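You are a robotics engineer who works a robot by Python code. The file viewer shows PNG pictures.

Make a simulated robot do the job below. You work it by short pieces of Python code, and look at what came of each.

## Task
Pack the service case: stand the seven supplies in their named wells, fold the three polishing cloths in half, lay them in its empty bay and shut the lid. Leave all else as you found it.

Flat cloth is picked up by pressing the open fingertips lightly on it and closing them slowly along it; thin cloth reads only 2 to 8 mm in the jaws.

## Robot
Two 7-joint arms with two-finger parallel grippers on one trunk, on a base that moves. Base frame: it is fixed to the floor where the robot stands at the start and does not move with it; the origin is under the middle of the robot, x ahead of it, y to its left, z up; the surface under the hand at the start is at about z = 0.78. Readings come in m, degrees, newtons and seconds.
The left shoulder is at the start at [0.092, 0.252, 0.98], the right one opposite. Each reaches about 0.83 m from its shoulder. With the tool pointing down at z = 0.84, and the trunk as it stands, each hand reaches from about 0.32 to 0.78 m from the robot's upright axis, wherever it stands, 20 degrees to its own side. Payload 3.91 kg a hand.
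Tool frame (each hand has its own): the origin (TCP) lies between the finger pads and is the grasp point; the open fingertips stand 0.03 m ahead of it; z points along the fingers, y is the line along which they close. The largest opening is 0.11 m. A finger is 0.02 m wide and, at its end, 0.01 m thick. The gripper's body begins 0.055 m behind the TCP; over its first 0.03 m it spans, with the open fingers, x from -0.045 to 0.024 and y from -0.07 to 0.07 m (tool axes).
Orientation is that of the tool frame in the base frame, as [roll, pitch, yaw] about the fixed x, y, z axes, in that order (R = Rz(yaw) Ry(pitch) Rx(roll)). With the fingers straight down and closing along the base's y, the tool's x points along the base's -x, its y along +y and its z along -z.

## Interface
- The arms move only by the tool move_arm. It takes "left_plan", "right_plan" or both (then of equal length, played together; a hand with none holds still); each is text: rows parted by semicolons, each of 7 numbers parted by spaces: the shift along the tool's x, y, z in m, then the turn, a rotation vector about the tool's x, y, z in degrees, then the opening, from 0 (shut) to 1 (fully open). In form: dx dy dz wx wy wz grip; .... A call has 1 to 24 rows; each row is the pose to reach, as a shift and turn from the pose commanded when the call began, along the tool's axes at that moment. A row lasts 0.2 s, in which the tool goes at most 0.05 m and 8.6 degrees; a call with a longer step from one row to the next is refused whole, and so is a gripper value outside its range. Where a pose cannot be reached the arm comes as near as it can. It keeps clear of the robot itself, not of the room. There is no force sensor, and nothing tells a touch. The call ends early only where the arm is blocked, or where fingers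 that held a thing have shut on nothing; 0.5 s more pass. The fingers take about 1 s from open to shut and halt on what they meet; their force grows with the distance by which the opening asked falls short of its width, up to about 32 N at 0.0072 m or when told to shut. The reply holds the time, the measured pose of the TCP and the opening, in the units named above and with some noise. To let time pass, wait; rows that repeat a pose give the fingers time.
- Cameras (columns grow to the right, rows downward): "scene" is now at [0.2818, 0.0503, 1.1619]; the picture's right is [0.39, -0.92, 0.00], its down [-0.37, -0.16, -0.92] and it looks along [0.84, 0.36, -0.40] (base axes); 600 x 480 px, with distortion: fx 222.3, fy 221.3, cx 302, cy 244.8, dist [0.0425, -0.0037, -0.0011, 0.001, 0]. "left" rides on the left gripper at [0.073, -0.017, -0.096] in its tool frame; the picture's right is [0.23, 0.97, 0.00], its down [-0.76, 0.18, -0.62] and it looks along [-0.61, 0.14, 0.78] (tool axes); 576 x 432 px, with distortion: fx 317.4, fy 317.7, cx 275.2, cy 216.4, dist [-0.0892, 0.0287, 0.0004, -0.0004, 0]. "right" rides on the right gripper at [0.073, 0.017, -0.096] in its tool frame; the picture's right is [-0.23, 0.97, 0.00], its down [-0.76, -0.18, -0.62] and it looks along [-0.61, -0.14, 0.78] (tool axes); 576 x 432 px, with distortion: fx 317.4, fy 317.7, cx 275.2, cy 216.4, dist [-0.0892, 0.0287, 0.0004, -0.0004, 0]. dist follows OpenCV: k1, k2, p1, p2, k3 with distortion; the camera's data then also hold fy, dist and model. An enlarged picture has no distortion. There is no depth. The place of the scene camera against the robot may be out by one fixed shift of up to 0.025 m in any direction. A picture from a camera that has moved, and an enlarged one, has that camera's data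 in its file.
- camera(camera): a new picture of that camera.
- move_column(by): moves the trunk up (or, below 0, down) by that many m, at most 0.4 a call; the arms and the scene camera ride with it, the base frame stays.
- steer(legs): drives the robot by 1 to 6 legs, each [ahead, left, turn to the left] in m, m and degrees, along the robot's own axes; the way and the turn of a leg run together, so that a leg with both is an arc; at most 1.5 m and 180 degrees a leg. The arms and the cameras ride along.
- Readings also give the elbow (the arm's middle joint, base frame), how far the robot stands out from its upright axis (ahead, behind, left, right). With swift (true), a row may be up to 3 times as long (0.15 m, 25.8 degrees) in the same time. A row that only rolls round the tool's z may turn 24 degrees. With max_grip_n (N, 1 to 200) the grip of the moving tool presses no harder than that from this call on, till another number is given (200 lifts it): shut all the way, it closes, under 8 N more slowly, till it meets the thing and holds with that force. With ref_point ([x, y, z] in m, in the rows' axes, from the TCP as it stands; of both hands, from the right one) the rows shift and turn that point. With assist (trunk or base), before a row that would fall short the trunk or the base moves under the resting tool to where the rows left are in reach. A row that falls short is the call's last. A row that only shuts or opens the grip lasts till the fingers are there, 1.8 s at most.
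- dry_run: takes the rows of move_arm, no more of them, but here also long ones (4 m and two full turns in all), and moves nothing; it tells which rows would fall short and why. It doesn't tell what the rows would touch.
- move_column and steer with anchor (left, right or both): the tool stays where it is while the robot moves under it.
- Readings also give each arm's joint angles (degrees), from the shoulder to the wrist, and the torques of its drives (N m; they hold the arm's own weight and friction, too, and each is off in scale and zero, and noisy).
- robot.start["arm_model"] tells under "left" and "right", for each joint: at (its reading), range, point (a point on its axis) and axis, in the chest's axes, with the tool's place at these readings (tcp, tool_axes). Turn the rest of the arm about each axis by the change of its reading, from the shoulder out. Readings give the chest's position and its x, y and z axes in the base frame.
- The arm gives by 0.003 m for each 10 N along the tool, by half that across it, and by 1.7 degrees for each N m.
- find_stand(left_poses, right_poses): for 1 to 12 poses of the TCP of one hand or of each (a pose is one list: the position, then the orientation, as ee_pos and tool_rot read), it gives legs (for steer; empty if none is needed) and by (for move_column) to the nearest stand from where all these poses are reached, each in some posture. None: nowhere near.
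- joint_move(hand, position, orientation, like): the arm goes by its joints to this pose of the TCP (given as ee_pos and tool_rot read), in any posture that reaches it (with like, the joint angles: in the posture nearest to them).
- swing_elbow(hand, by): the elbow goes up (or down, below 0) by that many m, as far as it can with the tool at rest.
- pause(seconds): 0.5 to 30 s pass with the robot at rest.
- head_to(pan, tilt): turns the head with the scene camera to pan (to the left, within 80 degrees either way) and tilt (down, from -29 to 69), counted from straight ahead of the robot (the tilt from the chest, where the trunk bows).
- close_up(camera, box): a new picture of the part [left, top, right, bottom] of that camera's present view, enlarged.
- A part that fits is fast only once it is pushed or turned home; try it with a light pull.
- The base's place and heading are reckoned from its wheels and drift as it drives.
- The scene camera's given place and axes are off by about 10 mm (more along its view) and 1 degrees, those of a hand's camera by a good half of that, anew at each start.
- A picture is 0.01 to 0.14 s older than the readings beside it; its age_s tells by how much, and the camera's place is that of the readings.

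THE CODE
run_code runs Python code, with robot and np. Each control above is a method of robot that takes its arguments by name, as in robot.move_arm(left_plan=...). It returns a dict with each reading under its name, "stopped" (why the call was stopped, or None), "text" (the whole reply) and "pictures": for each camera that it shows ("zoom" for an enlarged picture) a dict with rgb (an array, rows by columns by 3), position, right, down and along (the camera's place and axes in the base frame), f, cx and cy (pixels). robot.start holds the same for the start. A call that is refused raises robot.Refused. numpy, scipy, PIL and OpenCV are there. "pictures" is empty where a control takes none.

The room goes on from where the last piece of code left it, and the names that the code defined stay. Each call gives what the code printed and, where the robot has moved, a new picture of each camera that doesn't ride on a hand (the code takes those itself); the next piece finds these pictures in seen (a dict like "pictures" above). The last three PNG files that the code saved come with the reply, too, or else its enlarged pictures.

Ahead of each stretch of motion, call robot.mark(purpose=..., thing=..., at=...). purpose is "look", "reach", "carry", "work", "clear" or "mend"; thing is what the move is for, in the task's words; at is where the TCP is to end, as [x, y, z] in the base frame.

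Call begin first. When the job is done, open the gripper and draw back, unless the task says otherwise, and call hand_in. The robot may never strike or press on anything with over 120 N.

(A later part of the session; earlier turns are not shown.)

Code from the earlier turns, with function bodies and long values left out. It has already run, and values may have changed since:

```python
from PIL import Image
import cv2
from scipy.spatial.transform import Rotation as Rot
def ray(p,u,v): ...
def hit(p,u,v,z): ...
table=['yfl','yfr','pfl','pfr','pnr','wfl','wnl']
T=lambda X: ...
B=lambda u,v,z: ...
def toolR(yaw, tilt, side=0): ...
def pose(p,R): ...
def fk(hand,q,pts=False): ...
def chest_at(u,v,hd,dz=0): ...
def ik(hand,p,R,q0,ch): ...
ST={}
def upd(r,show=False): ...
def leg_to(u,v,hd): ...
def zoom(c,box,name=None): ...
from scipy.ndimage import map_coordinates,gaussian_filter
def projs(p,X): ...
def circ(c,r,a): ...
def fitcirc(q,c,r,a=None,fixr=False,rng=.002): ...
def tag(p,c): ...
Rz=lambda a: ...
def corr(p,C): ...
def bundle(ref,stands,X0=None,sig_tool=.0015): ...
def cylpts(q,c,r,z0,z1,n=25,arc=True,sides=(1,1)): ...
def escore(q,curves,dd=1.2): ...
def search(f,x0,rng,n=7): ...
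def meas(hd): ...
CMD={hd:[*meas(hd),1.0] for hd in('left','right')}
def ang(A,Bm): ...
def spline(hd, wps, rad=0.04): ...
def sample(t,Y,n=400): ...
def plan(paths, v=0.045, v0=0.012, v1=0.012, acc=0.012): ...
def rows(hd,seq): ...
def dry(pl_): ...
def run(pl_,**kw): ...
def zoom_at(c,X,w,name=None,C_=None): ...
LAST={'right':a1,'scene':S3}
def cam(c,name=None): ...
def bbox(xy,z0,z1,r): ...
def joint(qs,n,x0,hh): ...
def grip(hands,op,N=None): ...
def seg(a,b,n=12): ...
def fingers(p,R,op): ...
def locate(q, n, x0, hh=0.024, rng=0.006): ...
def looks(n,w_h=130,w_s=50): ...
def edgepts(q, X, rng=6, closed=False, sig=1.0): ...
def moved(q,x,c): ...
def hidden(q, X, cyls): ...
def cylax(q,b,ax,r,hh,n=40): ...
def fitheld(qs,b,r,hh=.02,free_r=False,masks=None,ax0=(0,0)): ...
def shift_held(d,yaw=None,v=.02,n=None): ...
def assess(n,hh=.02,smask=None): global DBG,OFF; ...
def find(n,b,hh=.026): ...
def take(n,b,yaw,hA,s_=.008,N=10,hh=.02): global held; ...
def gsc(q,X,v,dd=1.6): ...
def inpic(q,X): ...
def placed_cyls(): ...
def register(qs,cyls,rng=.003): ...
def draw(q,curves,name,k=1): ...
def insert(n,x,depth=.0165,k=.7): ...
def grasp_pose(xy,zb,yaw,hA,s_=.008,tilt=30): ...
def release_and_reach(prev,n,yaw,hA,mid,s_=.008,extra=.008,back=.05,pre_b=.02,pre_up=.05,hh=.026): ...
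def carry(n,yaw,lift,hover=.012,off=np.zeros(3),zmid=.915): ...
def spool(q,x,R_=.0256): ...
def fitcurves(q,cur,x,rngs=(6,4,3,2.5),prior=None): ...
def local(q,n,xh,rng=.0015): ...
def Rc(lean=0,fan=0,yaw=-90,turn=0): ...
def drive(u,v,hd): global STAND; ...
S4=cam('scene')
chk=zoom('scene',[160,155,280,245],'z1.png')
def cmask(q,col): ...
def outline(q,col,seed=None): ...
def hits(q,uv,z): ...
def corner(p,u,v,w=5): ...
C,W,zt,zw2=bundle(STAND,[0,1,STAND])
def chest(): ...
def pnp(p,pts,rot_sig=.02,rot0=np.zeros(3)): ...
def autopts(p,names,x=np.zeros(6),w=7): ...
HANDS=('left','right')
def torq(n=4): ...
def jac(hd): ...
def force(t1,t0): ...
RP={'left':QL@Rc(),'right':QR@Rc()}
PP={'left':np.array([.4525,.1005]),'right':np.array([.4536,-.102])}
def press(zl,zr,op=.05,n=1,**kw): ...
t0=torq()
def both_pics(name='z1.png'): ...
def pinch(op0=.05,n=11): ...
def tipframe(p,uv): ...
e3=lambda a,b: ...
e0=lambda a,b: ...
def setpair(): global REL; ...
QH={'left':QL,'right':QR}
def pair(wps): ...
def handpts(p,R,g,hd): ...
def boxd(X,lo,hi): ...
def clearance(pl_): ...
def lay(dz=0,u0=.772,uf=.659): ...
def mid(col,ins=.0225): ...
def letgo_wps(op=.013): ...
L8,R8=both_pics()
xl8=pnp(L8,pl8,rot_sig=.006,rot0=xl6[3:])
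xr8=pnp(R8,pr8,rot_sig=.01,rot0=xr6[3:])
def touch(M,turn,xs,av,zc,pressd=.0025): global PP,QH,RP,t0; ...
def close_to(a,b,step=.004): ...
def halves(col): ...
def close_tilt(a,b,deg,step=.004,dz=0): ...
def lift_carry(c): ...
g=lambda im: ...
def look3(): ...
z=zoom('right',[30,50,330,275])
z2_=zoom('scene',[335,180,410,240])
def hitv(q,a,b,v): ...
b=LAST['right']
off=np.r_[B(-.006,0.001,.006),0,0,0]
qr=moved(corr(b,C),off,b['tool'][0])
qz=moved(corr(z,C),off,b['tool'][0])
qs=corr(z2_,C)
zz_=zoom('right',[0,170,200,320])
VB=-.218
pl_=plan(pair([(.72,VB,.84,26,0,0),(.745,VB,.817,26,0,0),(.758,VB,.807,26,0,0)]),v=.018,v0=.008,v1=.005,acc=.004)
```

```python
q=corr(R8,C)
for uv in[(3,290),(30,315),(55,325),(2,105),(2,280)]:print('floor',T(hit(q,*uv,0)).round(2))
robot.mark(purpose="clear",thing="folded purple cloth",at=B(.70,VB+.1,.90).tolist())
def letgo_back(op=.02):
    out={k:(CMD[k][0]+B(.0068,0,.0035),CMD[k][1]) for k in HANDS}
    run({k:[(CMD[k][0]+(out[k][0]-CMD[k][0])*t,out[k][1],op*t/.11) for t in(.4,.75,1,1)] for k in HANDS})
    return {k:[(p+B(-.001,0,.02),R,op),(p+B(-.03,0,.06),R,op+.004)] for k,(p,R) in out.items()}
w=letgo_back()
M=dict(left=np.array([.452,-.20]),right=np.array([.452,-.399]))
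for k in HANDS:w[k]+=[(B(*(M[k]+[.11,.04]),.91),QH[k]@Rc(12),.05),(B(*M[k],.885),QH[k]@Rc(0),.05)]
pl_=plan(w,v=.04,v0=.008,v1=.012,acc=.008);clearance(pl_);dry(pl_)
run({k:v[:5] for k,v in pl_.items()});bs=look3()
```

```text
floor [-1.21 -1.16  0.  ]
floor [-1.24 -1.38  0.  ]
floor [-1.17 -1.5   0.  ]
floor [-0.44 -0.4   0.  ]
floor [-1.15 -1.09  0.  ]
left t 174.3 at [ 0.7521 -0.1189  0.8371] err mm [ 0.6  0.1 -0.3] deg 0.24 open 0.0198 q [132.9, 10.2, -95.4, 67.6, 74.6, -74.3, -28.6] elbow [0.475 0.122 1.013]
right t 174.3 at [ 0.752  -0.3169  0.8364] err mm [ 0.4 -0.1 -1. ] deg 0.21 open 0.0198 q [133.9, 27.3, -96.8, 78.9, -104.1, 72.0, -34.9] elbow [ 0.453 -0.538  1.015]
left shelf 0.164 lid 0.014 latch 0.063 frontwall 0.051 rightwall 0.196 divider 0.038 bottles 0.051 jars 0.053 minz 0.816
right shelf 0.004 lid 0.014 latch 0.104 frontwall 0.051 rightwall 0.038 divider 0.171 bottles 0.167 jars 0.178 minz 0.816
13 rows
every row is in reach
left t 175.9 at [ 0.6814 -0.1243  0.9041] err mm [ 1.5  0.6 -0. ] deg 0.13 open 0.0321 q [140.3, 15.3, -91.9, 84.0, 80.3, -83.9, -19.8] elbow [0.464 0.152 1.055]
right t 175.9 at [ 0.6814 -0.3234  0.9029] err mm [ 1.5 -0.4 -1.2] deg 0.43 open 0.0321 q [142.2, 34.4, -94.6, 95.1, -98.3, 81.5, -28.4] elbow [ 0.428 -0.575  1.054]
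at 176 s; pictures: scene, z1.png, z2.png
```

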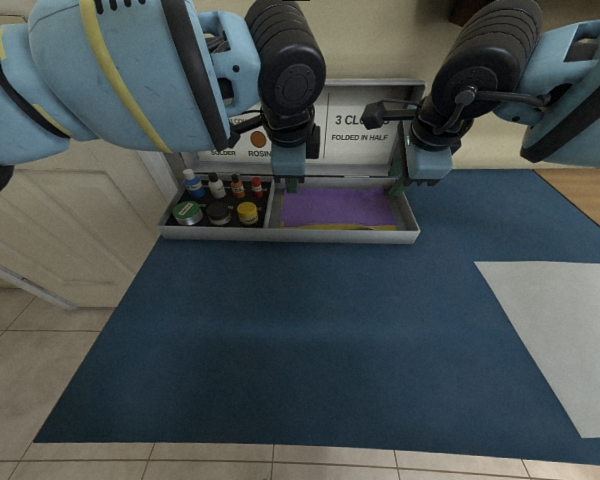

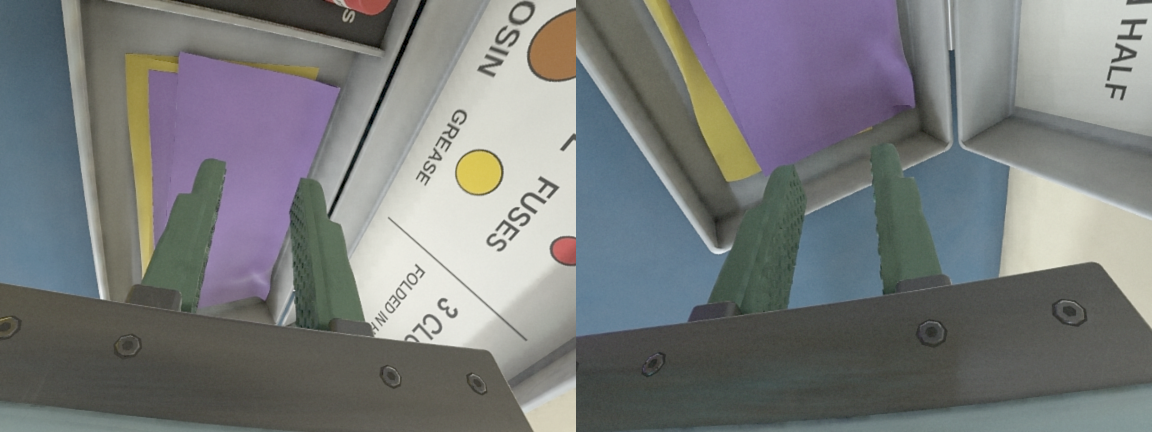

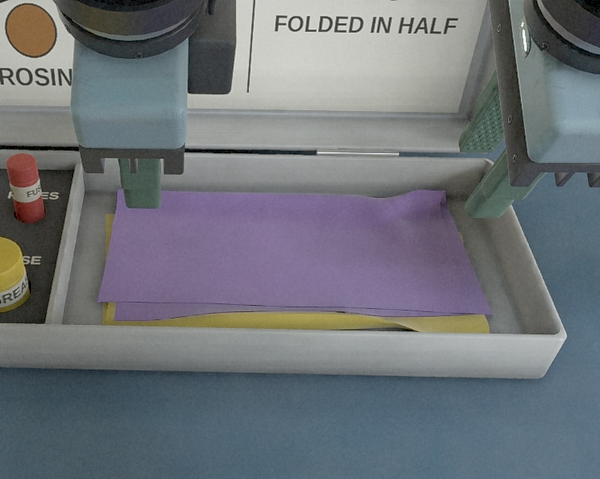

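```python
rest={k:v[5:] for k,v in pl_.items()};clearance(rest)
robot.mark(purpose="reach",thing="white polishing cloth",at=B(.452,-.49,.812).tolist())
run(rest)
print('white',[T(W[n]) for n in('wfl','wnl')])
drive(.05,-.45,0)
S10=cam('scene');L10,R10=both_pics()
```

```text
left shelf 0.166 lid 0.124 latch 0.145 frontwall 0.051 rightwall 0.197 divider 0.078 bottles 0.087 jars 0.082 minz 0.862
right shelf 0.061 lid 0.124 latch 0.191 frontwall 0.051 rightwall 0.055 divider 0.228 bottles 0.230 jars 0.228 minz 0.862
left t 178.0 at [ 0.4523 -0.1997  0.8852] err mm [0.3 0.3 0.2] deg 0.11 open 0.0498 q [138.4, 8.1, -84.7, 106.3, 102.6, -92.7, 9.7] elbow [0.47  0.11  1.051]
right t 178.0 at [ 0.4524 -0.3986  0.8848] err mm [ 0.4  0.4 -0.2] deg 0.07 open 0.0498 q [144.2, 59.0, -90.5, 131.0, -73.9, 94.9, -17.2] elbow [ 0.334 -0.682  1.04 ]
white [array([ 0.5717, -0.467 ,  0.7899]), array([ 0.3257, -0.4685,  0.7899])]
base [ 0.0474 -0.446   0.    ] -0.39730108987538415 [('left', array([2.3, 2.6, 0.2])), ('right', array([ 3.2,  2.7, -0.1]))]
at 181 s; pictures: scene, z1.png
```

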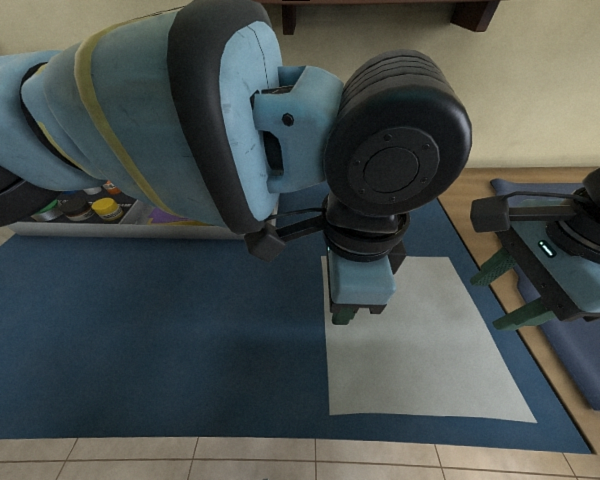

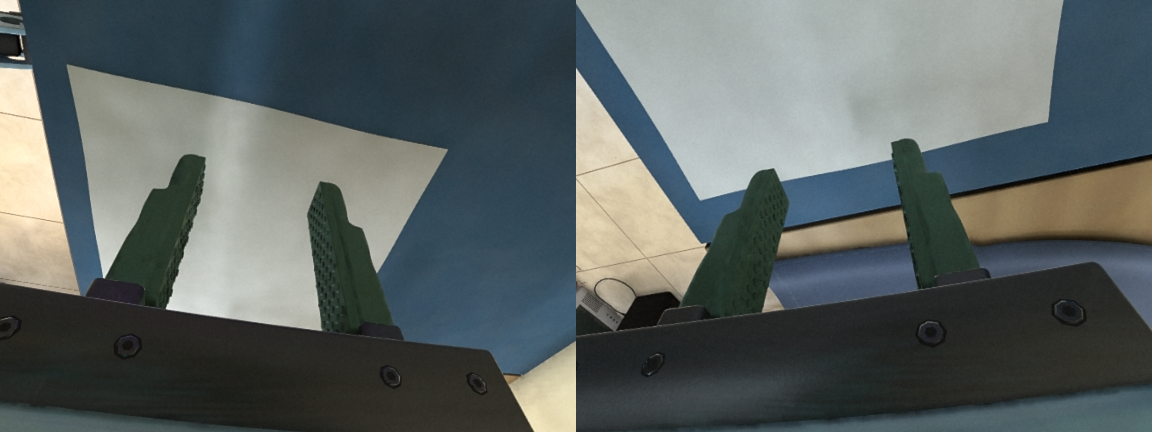

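```python
q=corr(S10,C);Wprev=dict(W)
for n,uv in dict(wfl=(321,256),wfr=(448,257),wnl=(330,414),wnr=(537,422)).items():
    uv=corner(S10,*uv);X=hit(q,*uv,zt);print(n,np.round(uv,1),T(X),T(W[n]) if n in W else '');W[n]=X
    if n not in table:table.append(n)
print([np.linalg.norm(W[a]-W[b]).round(4) for a,b in[('wfl','wfr'),('wnl','wnr'),('wfl','wnl'),('wfr','wnr')]])
pl10=[('wfl',corner(L10,448,149,w=4)),('wnl',corner(L10,66,64,w=4))];xl10=pnp(L10,pl10,rot_sig=.005,rot0=xl8[3:])
pr10=[('wfr',corner(R10,473,121,w=4)),('wnr',corner(R10,124,200,w=4))];xr10=pnp(R10,pr10,rot_sig=.005,rot0=xr8[3:]*.5)
def edges_at(p,x,v,col='w'):
    q=moved(corr(p,C),x,p['tool'][0]+p['tool'][1][:,2]*.03);hsv=cv2.cvtColor(cv2.GaussianBlur(p['rgb'],(0,0),.7),cv2.COLOR_RGB2HSV).astype(float)
    out=[]
    for u0 in(.326,.571):
        us=np.linspace(u0-.015,u0+.015,121);A=projs(q,np.array([B(u,v,zt) for u in us]));r_=map_coordinates(gaussian_filter(p['rgb'][...,0].astype(float),.7),[A[:,1],A[:,0]],order=1)
        gr=np.abs(np.gradient(r_));out.append((us*gr**3).sum()/(gr**3).sum())
    return np.array(out)
M,turn=mid('w',.0245);print(M,turn)
for k,p,x in(('left',L10,xl10),('right',R10,xr10)):
    e=edges_at(p,x,M[k][1]);print(k,e,e.mean(),np.diff(e));M[k][0]=e[0]+(e[1]-e[0])*8/15
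print(M)
```

```text
wfl [321. 256.] [ 0.5709 -0.4733  0.7896] [ 0.5717 -0.467   0.7899]
wfr [447.8 256.5] [ 0.5747 -0.717   0.7896] 
wnl [329.2 414.8] [ 0.3259 -0.4735  0.7896] [ 0.3257 -0.4685  0.7899]
wnr [537.2 422.4] [ 0.3283 -0.7183  0.7896] 
[np.float64(0.2437), np.float64(0.2449), np.float64(0.245), np.float64(0.2464)]
left true-told mm [-3.2  2.5  5.6] deg [ 0.66  0.07 -0.8 ] sd [0.7 0.5 0.5] [0.28 0.28 0.14] res [-0.   0.1  0.  -0.1]
right true-told mm [0.4 3.6 4.7] deg [-0.02 -0.17 -0.05] sd [0.8 0.5 0.5] [0.28 0.26 0.17] res [ 0.  0. -0. -0.]
{'left': array([ 0.4487, -0.4979,  0.7896]), 'right': array([ 0.4512, -0.6931,  0.7896])} 0.7337323889299798
left [0.3274 0.5714] 0.4494077969544306 [0.244]
right [0.3293 0.5744] 0.4518285312052973 [0.2451]
{'left': array([ 0.4575, -0.4979,  0.7896]), 'right': array([ 0.46  , -0.6931,  0.7896])}
at 181 s; pictures: none, as the robot has not moved
```

```python
def touch(M,turn,xs,av,zc,pressd=.0025,op=.05):
    global t0
    for k in HANDS:
        rv=T(xs[k][3:]);rv[1]=np.radians(av[k]);QH[k]=Rot.from_rotvec(-B(*rv)).as_matrix();RP[k]=QH[k]@Rc(turn=turn)
        PP[k]=M[k][:2]-T(xs[k][:3])[:2];CMD[k][0]=meas(k)[0]
    t0=torq(3)
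    run(plan({k:[(B(*PP[k],zc[k]+.018+.03),RP[k],op),(B(*PP[k],zc[k]-pressd+.03),RP[k],op)] for k in HANDS},v=.02,v0=.012,v1=.003,acc=.005))
    force(torq(3),t0)
touch(M,turn,{'left':xl10,'right':xr10},{'left':-.1,'right':-.2},{'left':.7818,'right':.7830},pressd=.0022,op=.025)
def lengths():
    a,b=both_pics()
    for p in(a,b):
        q=corr(p,C);t,R=p['tool'];tip=t+R[:,2]*.03;c=T(tip);out=[]
        for sg in(-1,1):
            us=np.linspace(.085,.14,221)*sg;X=np.array([B(c[0]+u,c[1]-(.01 if p['cam']=='left' else -.012),c[2]) for u in us]);A=projs(q,X);ok=(A[:,0]>2)&(A[:,0]<573)
            r_=map_coordinates(gaussian_filter(p['rgb'][...,0].astype(float),.7),[A[:,1],A[:,0]],order=1,mode='nearest');gr=np.abs(np.gradient(r_))*ok;out.append(round(float((us*gr**4).sum()/(gr**4).sum()),4))
        print(p['cam'],out)
lengths()
```

```text
left t 183.0 at [ 0.4606 -0.5006  0.8115] err mm [-0.1 -0.2  1.9] deg 0.43 open 0.024 q [131.2, 6.4, -90.8, 104.2, 93.9, -87.7, 9.8] elbow [ 0.474 -0.189  1.006]
right t 183.0 at [ 0.4593 -0.6967  0.8131] err mm [-0.3  0.   2.3] deg 0.26 open 0.0249 q [134.8, 60.4, -94.7, 130.6, -85.5, 89.3, -21.3] elbow [ 0.325 -0.975  1.005]
left dtau [-1.26 -1.41 -0.92  0.98  0.   -0.07 -0.03] Fz 3.3 wrench [ 2.76  1.21  3.16 -0.28  0.52  0.02]
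right dtau [-1.94  1.88 -1.36  1.29 -0.02 -0.15 -0.04] Fz 5.5 wrench [ 5.61  4.46  5.88 -0.98  1.13 -0.04]
left [-0.0981, 0.1156]
right [-0.1291, 0.1157]
at 183 s; pictures: scene, z1.png
```

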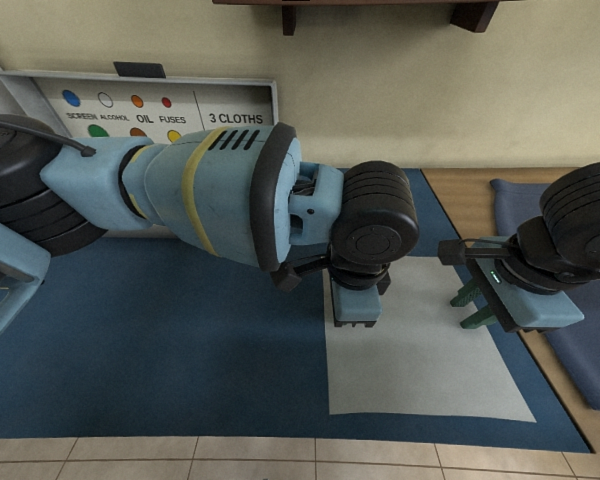

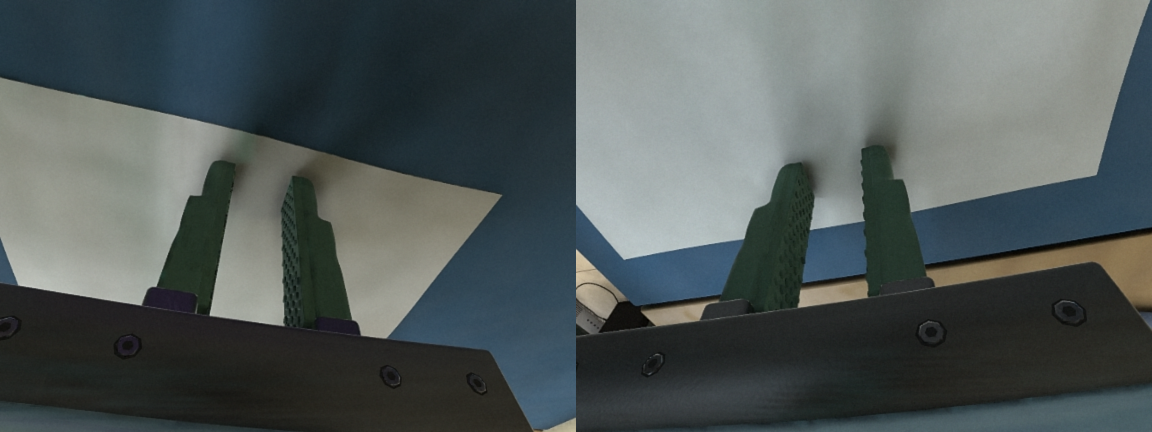

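```python
robot.mark(purpose="work",thing="white polishing cloth (pinch its middle line to fold it)",at=CMD['left'][0].tolist())
CMD['left'][0]=CMD['left'][0]-np.array([0,0,.0005])
close_to(.025,0,step=.0036);lengths()
s_=cam('scene');q=corr(s_,C)
z=zoom('scene',[310,250,550,442]);Image.fromarray(g(z['rgb'])).save('z2.png')
q=corr(z,C);m=cmask(q,'w');
print(ST['left_opening'],ST['right_opening'])
```

```text
left t 190.6 at [ 0.4606 -0.5009  0.8114] err mm [-0.1 -0.5  2.3] deg 0.22 open 0.0 q [131.5, 6.3, -91.2, 103.9, 94.4, -87.4, 9.5] elbow [ 0.474 -0.19   1.008]
right t 190.6 at [ 0.4591 -0.6964  0.813 ] err mm [-0.5  0.3  2.2] deg 0.43 open 0.0 q [135.7, 60.3, -95.8, 130.5, -85.2, 88.8, -21.6] elbow [ 0.326 -0.974  1.008]
left [-0.1013, 0.1145]
right [-0.1231, 0.1159]
0.0 0.0
at 191 s; pictures: scene, z1.png, z2.png
```

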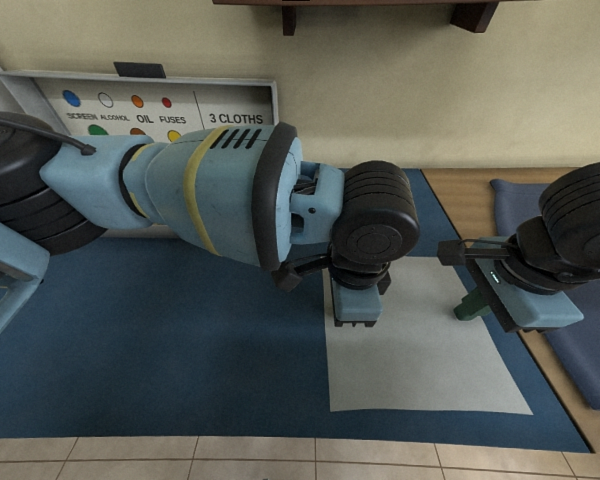

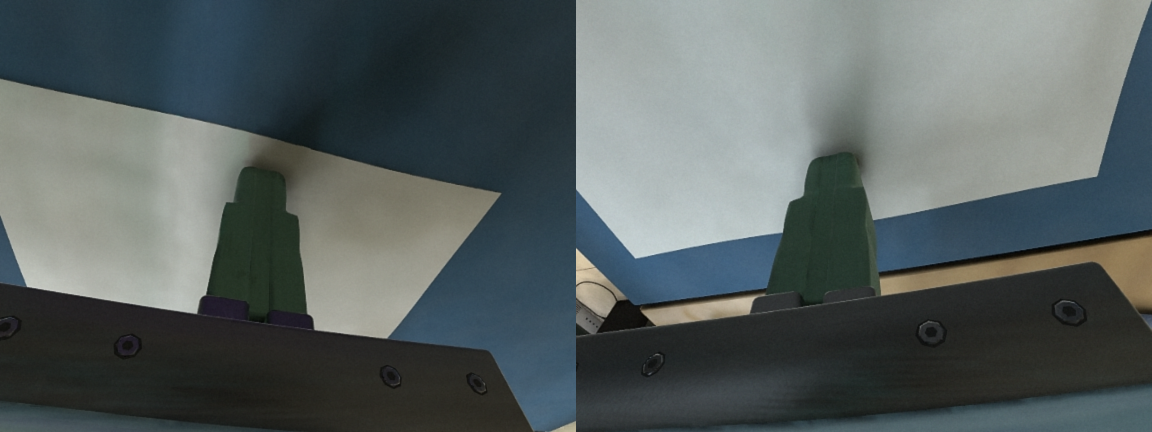

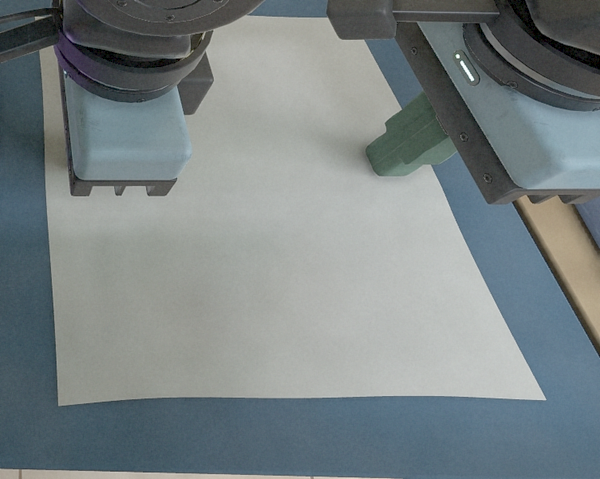

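```python
robot.mark(purpose="mend",thing="white polishing cloth (pinch missed)",at=CMD['left'][0].tolist())
run({k:[(CMD[k][0]+B(-du,0,dz),CMD[k][1],op/.11) for du,dz,op in[(0,.006,0),(.003,.010,.025),(.006,.010,.05),(.006,.010,.05)]] for k in HANDS})
q=corr(cam('scene'),C);s_=LAST['scene']
for n,uv in dict(wfl=(321,256),wfr=(448,257),wnl=(330,412),wnr=(534,417)).items():
    m=cmask(s_,'w');uv=corner(s_,*uv);X=hit(q,*uv,zt);print(n,np.round(uv,1),T(X),T(W[n]))
a,b=both_pics()
for k,p,x in(('left',a,xl10),('right',b,xr10)):print(k,edges_at(p,x,M[k][1]+(-.012 if k=='left' else .005)))
```

```text
left t 191.6 at [ 0.4554 -0.5006  0.8197] err mm [ 0.7 -0.2  0.6] deg 0.25 open 0.0501 q [132.2, 6.3, -90.3, 104.9, 95.3, -88.1, 10.5] elbow [ 0.474 -0.19   1.013]
right t 191.6 at [ 0.4538 -0.6966  0.8209] err mm [0.2 0.1 0.1] deg 0.43 open 0.0504 q [136.4, 60.8, -94.9, 131.6, -83.9, 89.7, -21.0] elbow [ 0.323 -0.976  1.01 ]
wfl [323.6 254.3] [ 0.5753 -0.4787  0.7896] [ 0.5709 -0.4733  0.7896]
wfr [448. 257.] [ 0.5736 -0.7174  0.7896] [ 0.5747 -0.717   0.7896]
wnl [329.9 411.8] [ 0.3285 -0.4746  0.7896] [ 0.3259 -0.4735  0.7896]
wnr [533.4 414.6] [ 0.3353 -0.7194  0.7896] [ 0.3283 -0.7183  0.7896]
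left [0.3336 0.569 ]
right [0.3226 0.5742]
at 192 s; pictures: scene, z1.png
```

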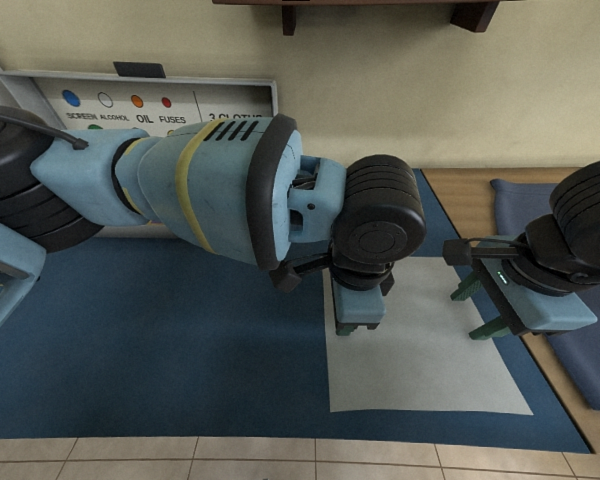

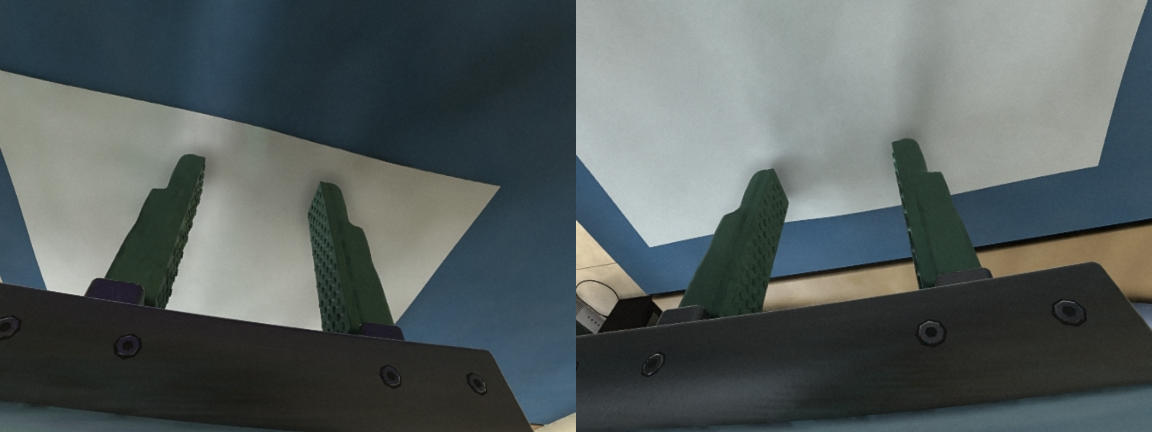

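```python
PP['left']=np.array([.456,PP['left'][1]]);PP['right']=np.array([.4565,PP['right'][1]])
t0=torq(2)
run({k:[(B(*PP[k],zc+.03+dz),RP[k],.05/.11) for dz in(.003,0,-.0023)] for k,zc in(('left',.7813),('right',.7830))});force(torq(2),t0)
robot.mark(purpose="work",thing="white polishing cloth (pinch its middle line to fold it)",at=CMD['left'][0].tolist())
pinch();lengths()
s_=cam('scene');q=corr(s_,C)
z=zoom('scene',[310,250,550,442]);Image.fromarray(g(z['rgb'])).save('z2.png')
```

```text
left t 192.4 at [ 0.4558 -0.5003  0.8114] err mm [-0.2  0.1  2.4] deg 0.15 open 0.0501 q [131.3, 6.3, -91.0, 104.8, 94.3, -87.5, 10.4] elbow [ 0.474 -0.189  1.008]
right t 192.4 at [ 0.4565 -0.6967  0.8131] err mm [-0.   0.1  2.4] deg 0.53 open 0.0504 q [135.3, 60.6, -95.4, 131.1, -85.3, 89.1, -21.4] elbow [ 0.324 -0.975  1.007]
left dtau [-1.4  -0.3  -1.28  0.17 -0.13  0.11  0.02] Fz 4.0 wrench [ 0.32  0.38  4.42  0.07  0.16 -0.02]
right dtau [-2.83 -1.1  -2.09 -0.1  -0.13 -0.18 -0.08] Fz 7.9 wrench [-2.38 -2.61  8.57  0.37 -0.28 -0.08]
left t 197.2 at [ 0.4555 -0.5007  0.8115] err mm [-0.5 -0.4  2.5] deg 0.6 open 0.0024 q [131.3, 6.4, -90.9, 105.2, 93.8, -87.4, 10.9] elbow [ 0.474 -0.19   1.007]
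right t 197.2 at [ 0.456  -0.6966  0.8131] err mm [-0.5  0.2  2.4] deg 0.52 open 0.0021 q [135.1, 60.7, -95.1, 131.2, -85.3, 89.0, -21.3] elbow [ 0.324 -0.975  1.006]
left [-0.0965, 0.0985]
right [-0.0974, 0.0932]
at 197 s; pictures: scene, z1.png, z2.png
```

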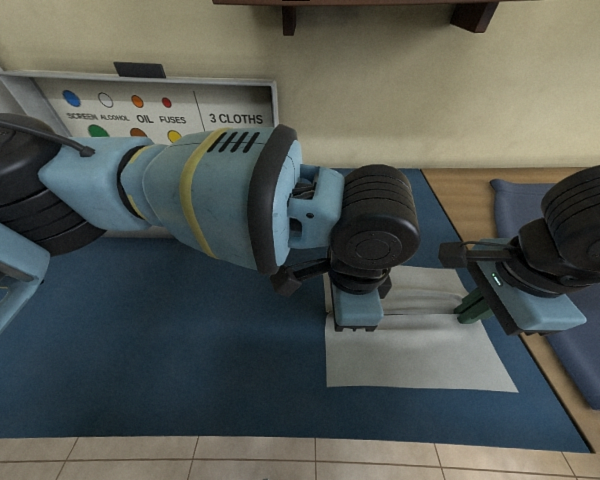

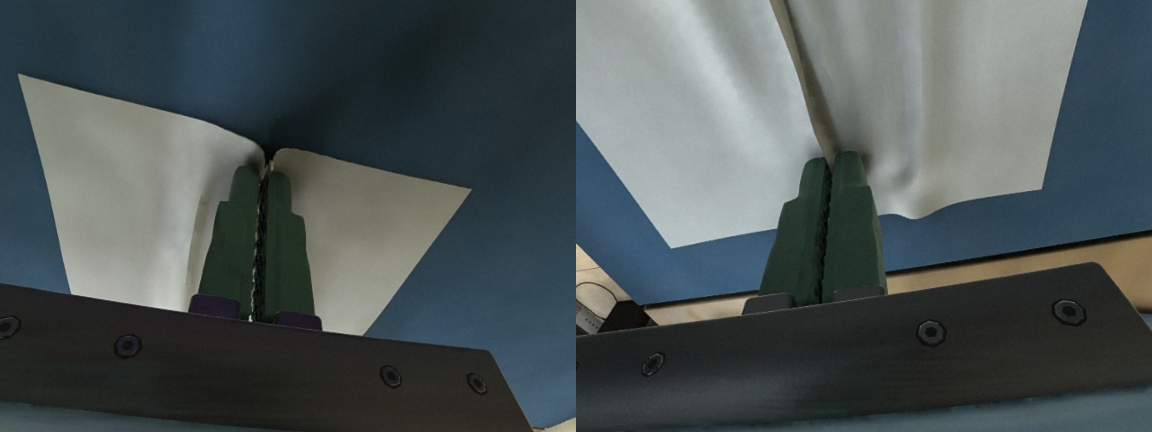

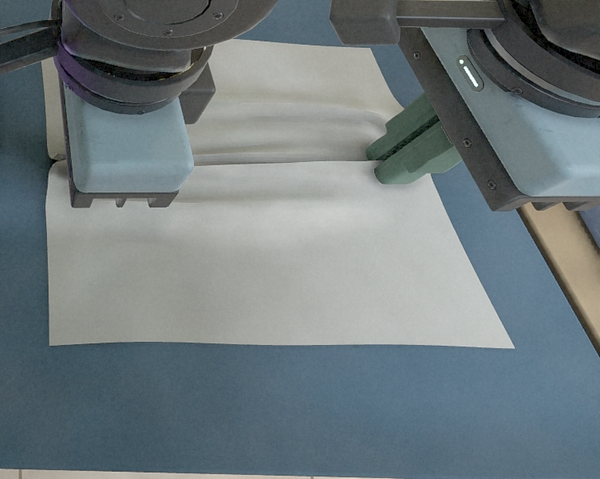

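```python
c=setpair();print(c,REL)
robot.mark(purpose="work",thing="white polishing cloth (fold it in half)",at=B(.52,-.31,.985).tolist())
pl_=plan(pair([(c[0]+.002,c[1],.85,0,0,.6),(c[0]+.02,c[1]+.035,.925,3,0,0),(.527,-.41,.958,20,0,0)]),v=.028,v0=.006,v1=.008,acc=.006);clearance(pl_);dry(pl_)
run(pl_)
both_pics();cam('scene');z=zoom('scene',[170,150,390,326]);Image.fromarray(g(z['rgb'])).save('z2.png')
```

```text
[ 0.4558 -0.5989  0.7823] {'left': array([-0.0001,  0.0976, -0.0008]), 'right': array([ 0.0001, -0.0976,  0.0008])}
left shelf 0.136 lid 0.268 latch 0.302 frontwall 0.149 rightwall 0.147 divider 0.287 bottles 0.327 jars 0.298 minz 0.792
right shelf 0.136 lid 0.291 latch 0.392 frontwall 0.209 rightwall 0.207 divider 0.431 bottles 0.451 jars 0.437 minz 0.794
15 rows
every row is in reach
left t 200.7 at [ 0.515  -0.3119  0.987 ] err mm [-1.7  0.3  0.8] deg 0.27 open 0.0024 q [146.3, 37.2, -77.1, 118.5, 96.0, -101.3, -6.8] elbow [ 0.406 -0.017  1.082]
right t 200.7 at [ 0.5154 -0.5067  0.9863] err mm [-1.4  0.9  0.1] deg 0.28 open 0.0021 q [154.7, 24.5, -87.1, 111.4, -80.9, 93.2, -3.3] elbow [ 0.415 -0.811  1.13 ]
at 201 s; pictures: scene, z1.png, z2.png
```

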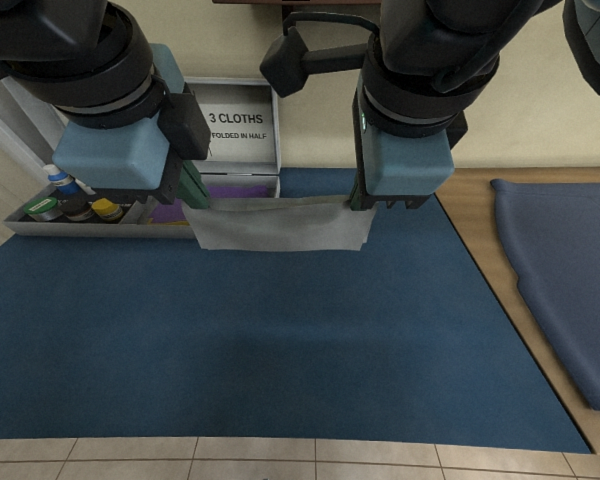

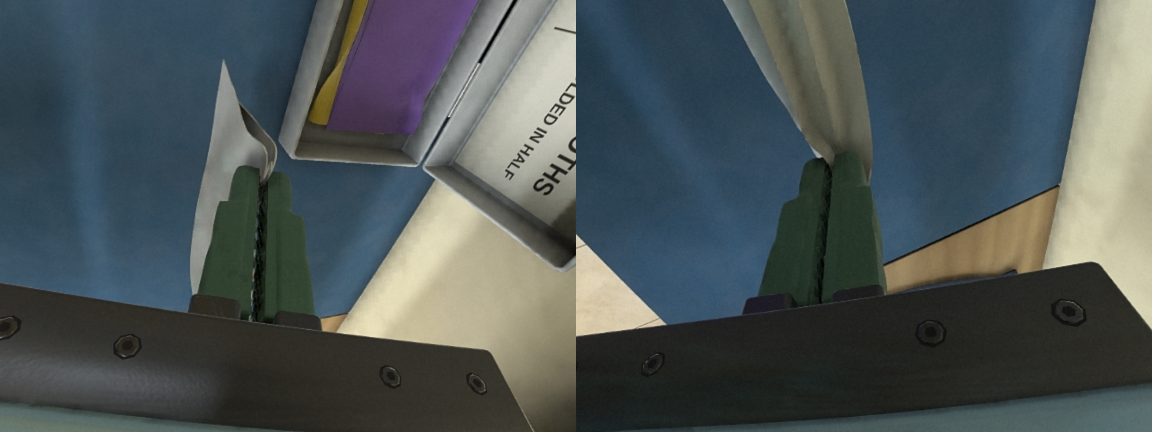

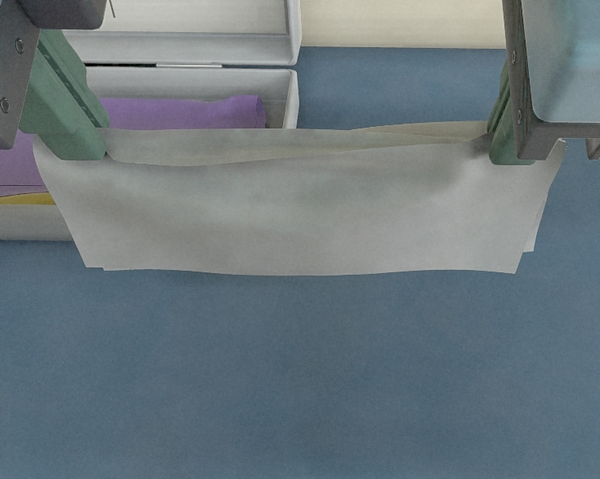

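```python
robot.mark(purpose="carry",thing="folded white cloth to the bay",at=B(.647,VB+.1,.836).tolist())
drive(.078,-.254,0)
for k in HANDS:CMD[k][0]=meas(k)[0]
S11=cam('scene');L11,R11=both_pics()
q=corr(S11,C);print({n:projs(q,W[n])[0].round(1) for n in('cfr','hingeL','hingeR','latchL','latchR','lidTR','lidTL')})
lz=zoom('scene',[200,50,400,210],'z2.png')
```

```text
base [ 0.0786 -0.2552  0.    ] -0.19730108987538486 [('left', array([-2.2, -0.7,  0.3])), ('right', array([-2.3, -0.1,  0.2]))]
{'cfr': array([370.3, 240.4]), 'hingeL': array([196.6, 180.2]), 'hingeR': array([303.9, 182.7]), 'latchL': array([209.8,  70.2]), 'latchR': array([257.9,  71.1]), 'lidTR': array([373.3,  88.6]), 'lidTL': array([95.2, 81.8])}
at 204 s; pictures: scene, z1.png, z2.png
```

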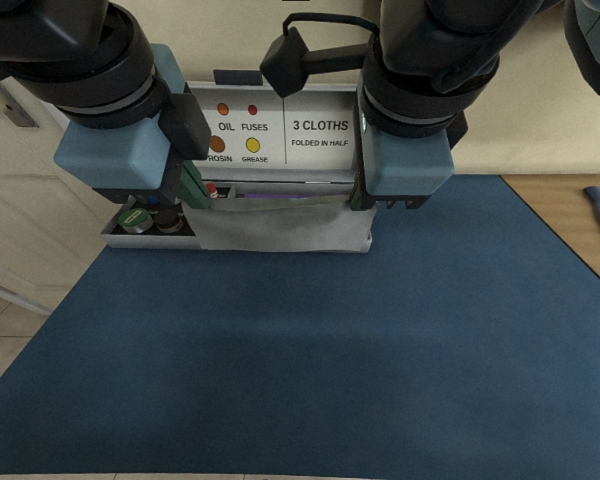

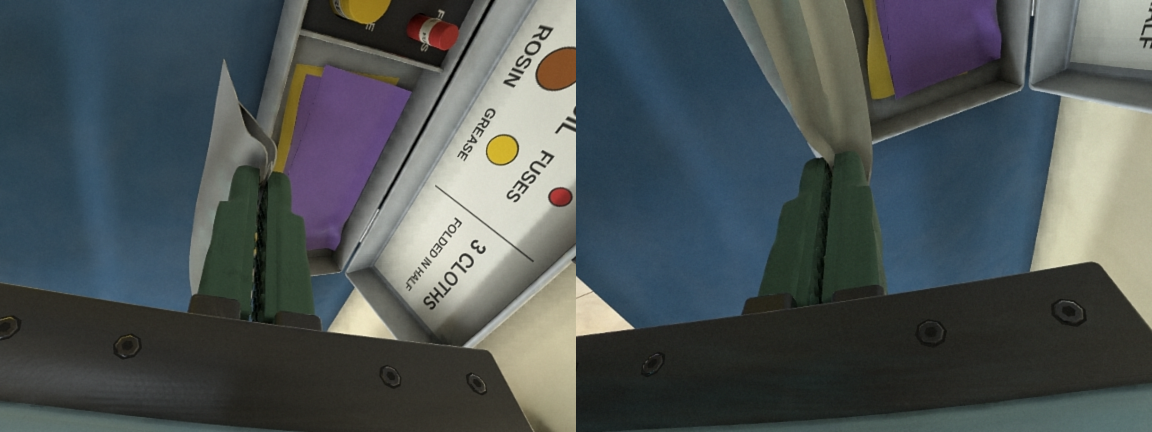

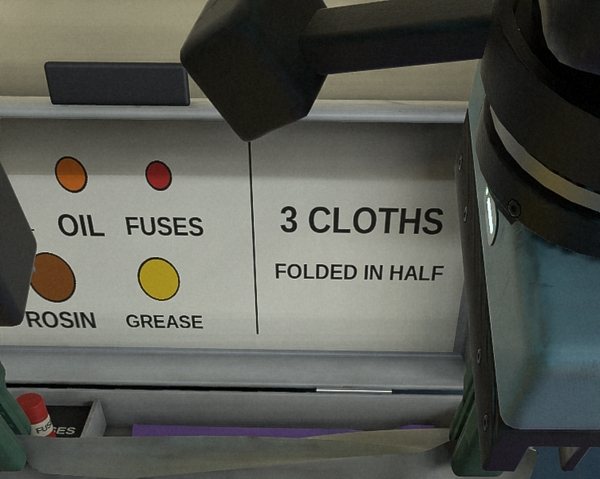

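```python
q4=corr(S4,C);q11=corr(S11,C);qz=corr(lz,C)
fz=zoom('scene',[90,195,170,259],'z1.png');qf=corr(fz,C)
qc=corr(chk,C)
pairs=[(W['hingeR'],hit(qz,316,390,W['hingeR'][2])),(hit(q4,*corner(S4,533,170,w=3),zt),hit(q11,*corner(S11,499,175,w=3),zt))]
for a,b in pairs:print(T(a),T(b))
print('fuse cap',T(hit(qc,477,137,.8535)),T(hit(qz,29,399,.8535)))
print('table edge',[T(hit(q4,u,v,zt))[:2] for u,v in[(100,441.7),(300,444)]],[T(hit(q11,u,v,zt))[:2] for u,v in[(60,473.3),(260,474.5)]])
print('solder top',T(hit(qc,131,292,.833)))
```

```text
[ 0.7922 -0.2435  0.8262] [ 0.7931 -0.2467  0.8262]
[ 0.8894 -0.7569  0.7896] [ 0.8897 -0.7628  0.7896]
fuse cap [ 0.733  -0.0409  0.8535] [ 0.7372 -0.0435  0.8535]
table edge [array([0.3041, 0.0762]), array([ 0.3044, -0.1509])] [array([0.3061, 0.0068]), array([ 0.3052, -0.2042])]
solder top [0.6519 0.0893 0.833 ]
at 204 s; pictures: z1.png
```

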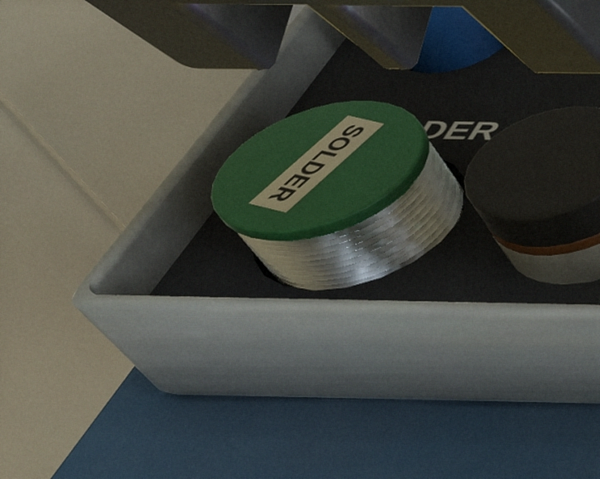

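```python
c=setpair();print(c,REL);VB=-.2225
pl_=plan(pair([(.572,VB,.925,24,0,0),(.59,VB,.899,26,0,0),(.64,VB,.889,26,0,0),(.682,VB,.870,26,0,0),(.718,VB,.842,26,0,0),(.742,VB,.821,26,0,0),(.756,VB,.811,26,0,0)]),v=.02,v0=.008,v1=.005,acc=.005);clearance(pl_);dry(pl_)
```

```text
[ 0.5558 -0.2177  0.9582] {'left': array([-0.0004,  0.0974,  0.    ]), 'right': array([ 0.0004, -0.0974, -0.    ])}
left shelf 0.169 lid 0.029 latch 0.080 frontwall 0.049 rightwall 0.188 divider 0.044 bottles 0.049 jars 0.055 minz 0.814
right shelf 0.033 lid 0.029 latch 0.121 frontwall 0.049 rightwall 0.035 divider 0.170 bottles 0.169 jars 0.177 minz 0.814
16 rows
every row is in reach
at 204 s; pictures: scene
```

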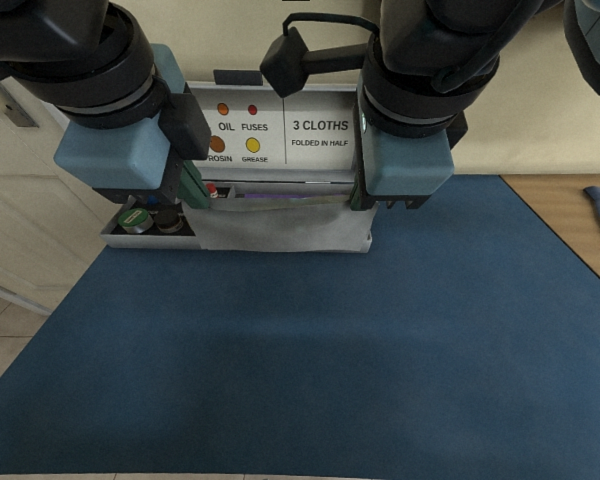

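```python
run(pl_)
def look3():
    a=cam('left');b=cam('right');Image.fromarray(np.hstack([a['rgb'],b['rgb']])).save('z1.png');cam('scene');z=zoom('scene',[205,130,385,274],'z2.png');return z
bs=look3()
```

```text
left t 208.0 at [ 0.7425 -0.1234  0.838 ] err mm [-0.4  1.6  0. ] deg 0.41 open 0.0024 q [129.6, 27.9, -89.5, 87.1, 70.0, -79.1, -27.6] elbow [0.477 0.125 0.997]
right t 208.0 at [ 0.7432 -0.3188  0.8382] err mm [0.3 1.2 0.2] deg 0.54 open 0.0021 q [136.1, 17.2, -99.3, 81.0, -104.1, 73.6, -23.5] elbow [ 0.492 -0.578  1.03 ]
at 208 s; pictures: scene, z1.png, z2.png
```

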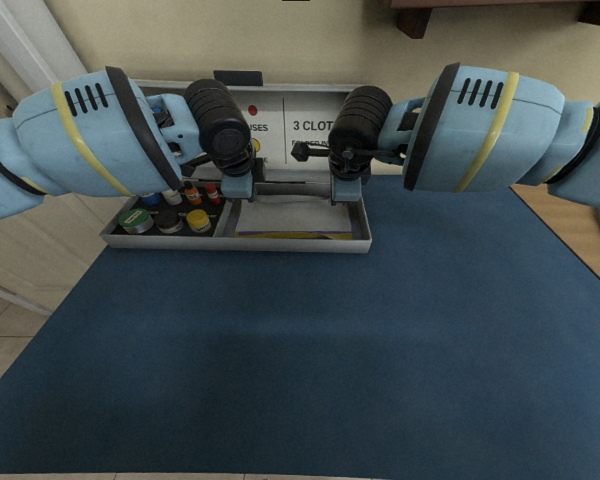

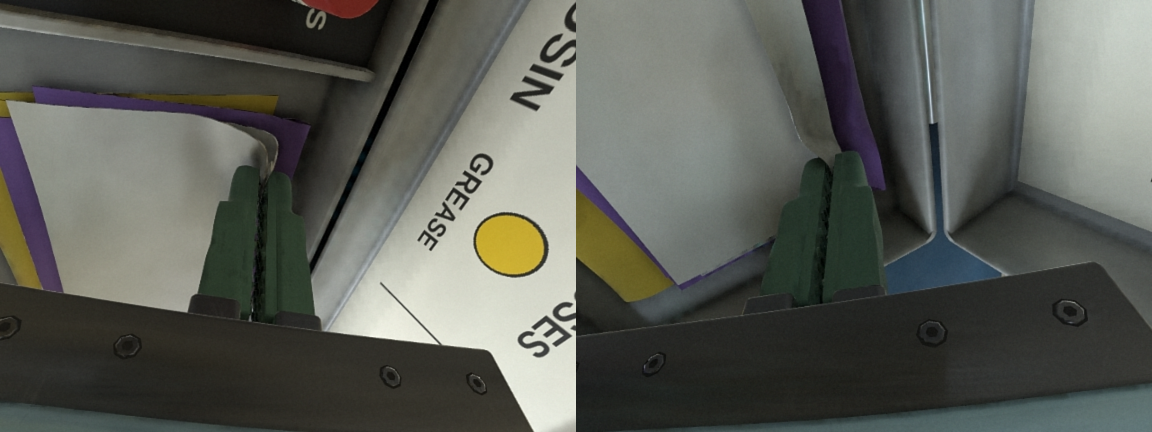

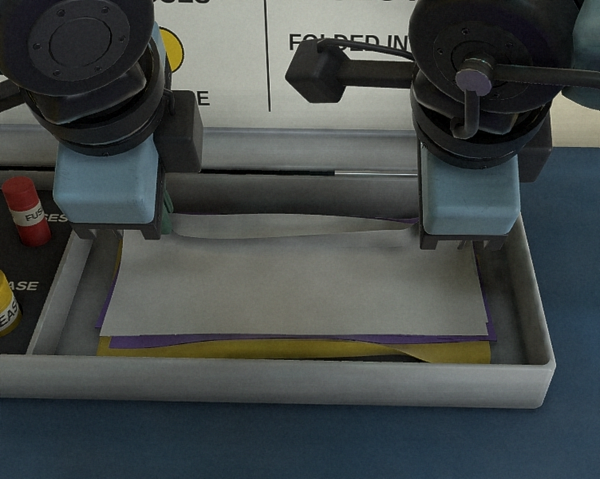

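```python
robot.mark(purpose="clear",thing="folded white cloth",at=B(.66,VB+.1,.91).tolist())
w=letgo_back(.02);bs=look3()
```

```text
left t 208.9 at [ 0.7492 -0.1226  0.8411] err mm [-0.4  2.4 -0.4] deg 0.51 open 0.0195 q [129.7, 27.2, -89.2, 85.1, 70.3, -79.1, -29.0] elbow [0.479 0.122 0.998]
right t 208.9 at [ 0.7502 -0.3191  0.8417] err mm [0.5 0.9 0.2] deg 0.21 open 0.0198 q [136.0, 16.3, -98.9, 78.5, -103.2, 73.9, -25.0] elbow [ 0.493 -0.573  1.03 ]
at 209 s; pictures: scene, z1.png, z2.png
```

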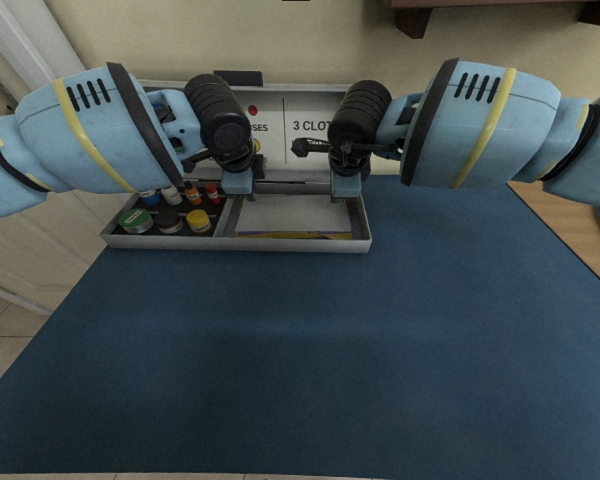

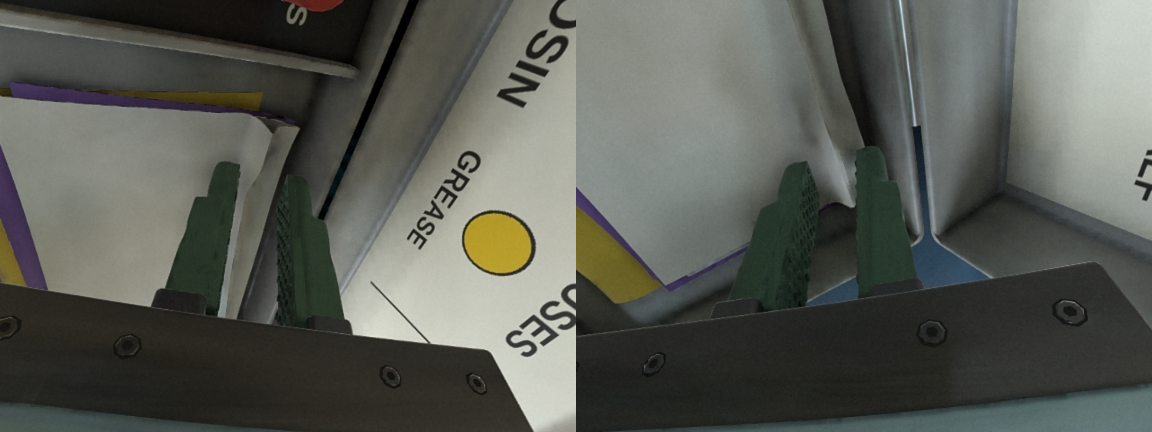

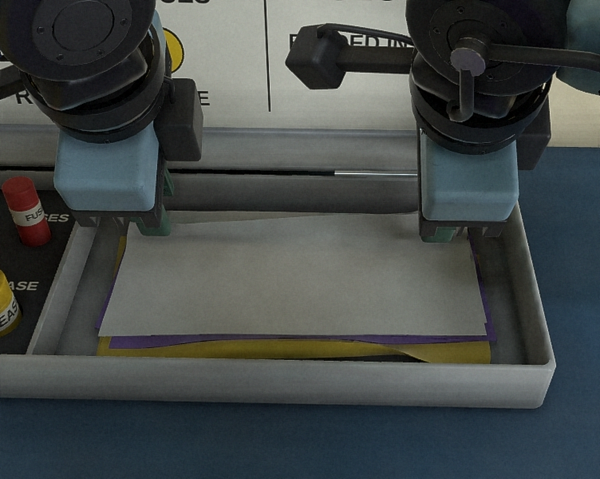

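```python
def tipw(k,u,v,z,ln,op):
    R=QH[k]@Rc(ln);return (B(u,v,z)-R[:,2]*.03,R,op)
VT=-.1185
w={'left':[tipw('left',.763,-.123,.835,28,.02),tipw('left',.725,-.123,.875,38,.024),tipw('left',.70,-.12,.96,36,.035),tipw('left',.745,VT,1.045,31,.042)],
   'right':[tipw('right',.763,-.319,.835,29,.02),tipw('right',.72,-.319,.872,42,.024),tipw('right',.62,-.37,.915,35,.03),tipw('right',.52,-.47,.94,20,.03)]}
pl_=plan(w,v=.035,v0=.007,v1=.01,acc=.007);clearance(pl_);dry(pl_)
```

```text
left shelf 0.147 lid 0.017 latch 0.066 frontwall 0.060 rightwall 0.192 divider 0.044 bottles 0.057 jars 0.059 minz 0.819
right shelf 0.025 lid 0.017 latch 0.109 frontwall 0.060 rightwall 0.035 divider 0.175 bottles 0.171 jars 0.181 minz 0.819
15 rows
every row is in reach
at 209 s; pictures: scene
```

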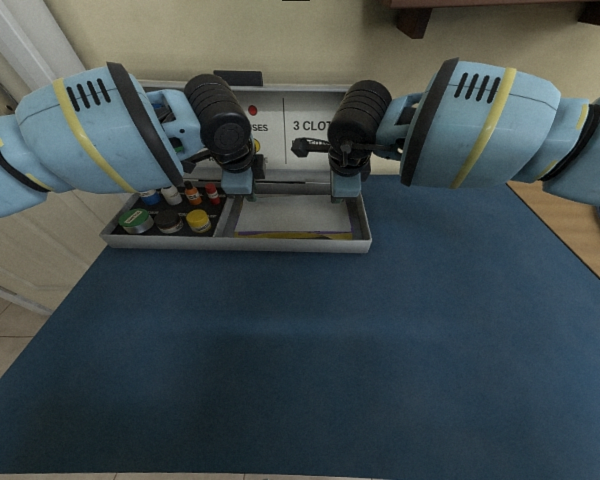

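```python
run(pl_)
L12=cam('left','z1.png');S12=cam('scene');bs=zoom('scene',[95,130,385,330],'z2.png');bs2=zoom('scene',[215,160,375,288],'z3.png')
```

```text
left t 212.5 at [ 0.7297 -0.1167  1.0707] err mm [ 0.1  1.7 -0. ] deg 0.28 open 0.0405 q [149.1, 24.2, -79.8, 77.0, 80.8, -94.8, -37.3] elbow [0.46  0.105 1.106]
right t 212.5 at [ 0.51   -0.4692  0.9687] err mm [0.2 0.9 0.5] deg 0.62 open 0.0297 q [153.3, 54.0, -84.9, 130.2, -80.3, 95.6, -13.8] elbow [ 0.365 -0.759  1.082]
at 213 s; pictures: scene, z1.png, z2.png, z3.png
```

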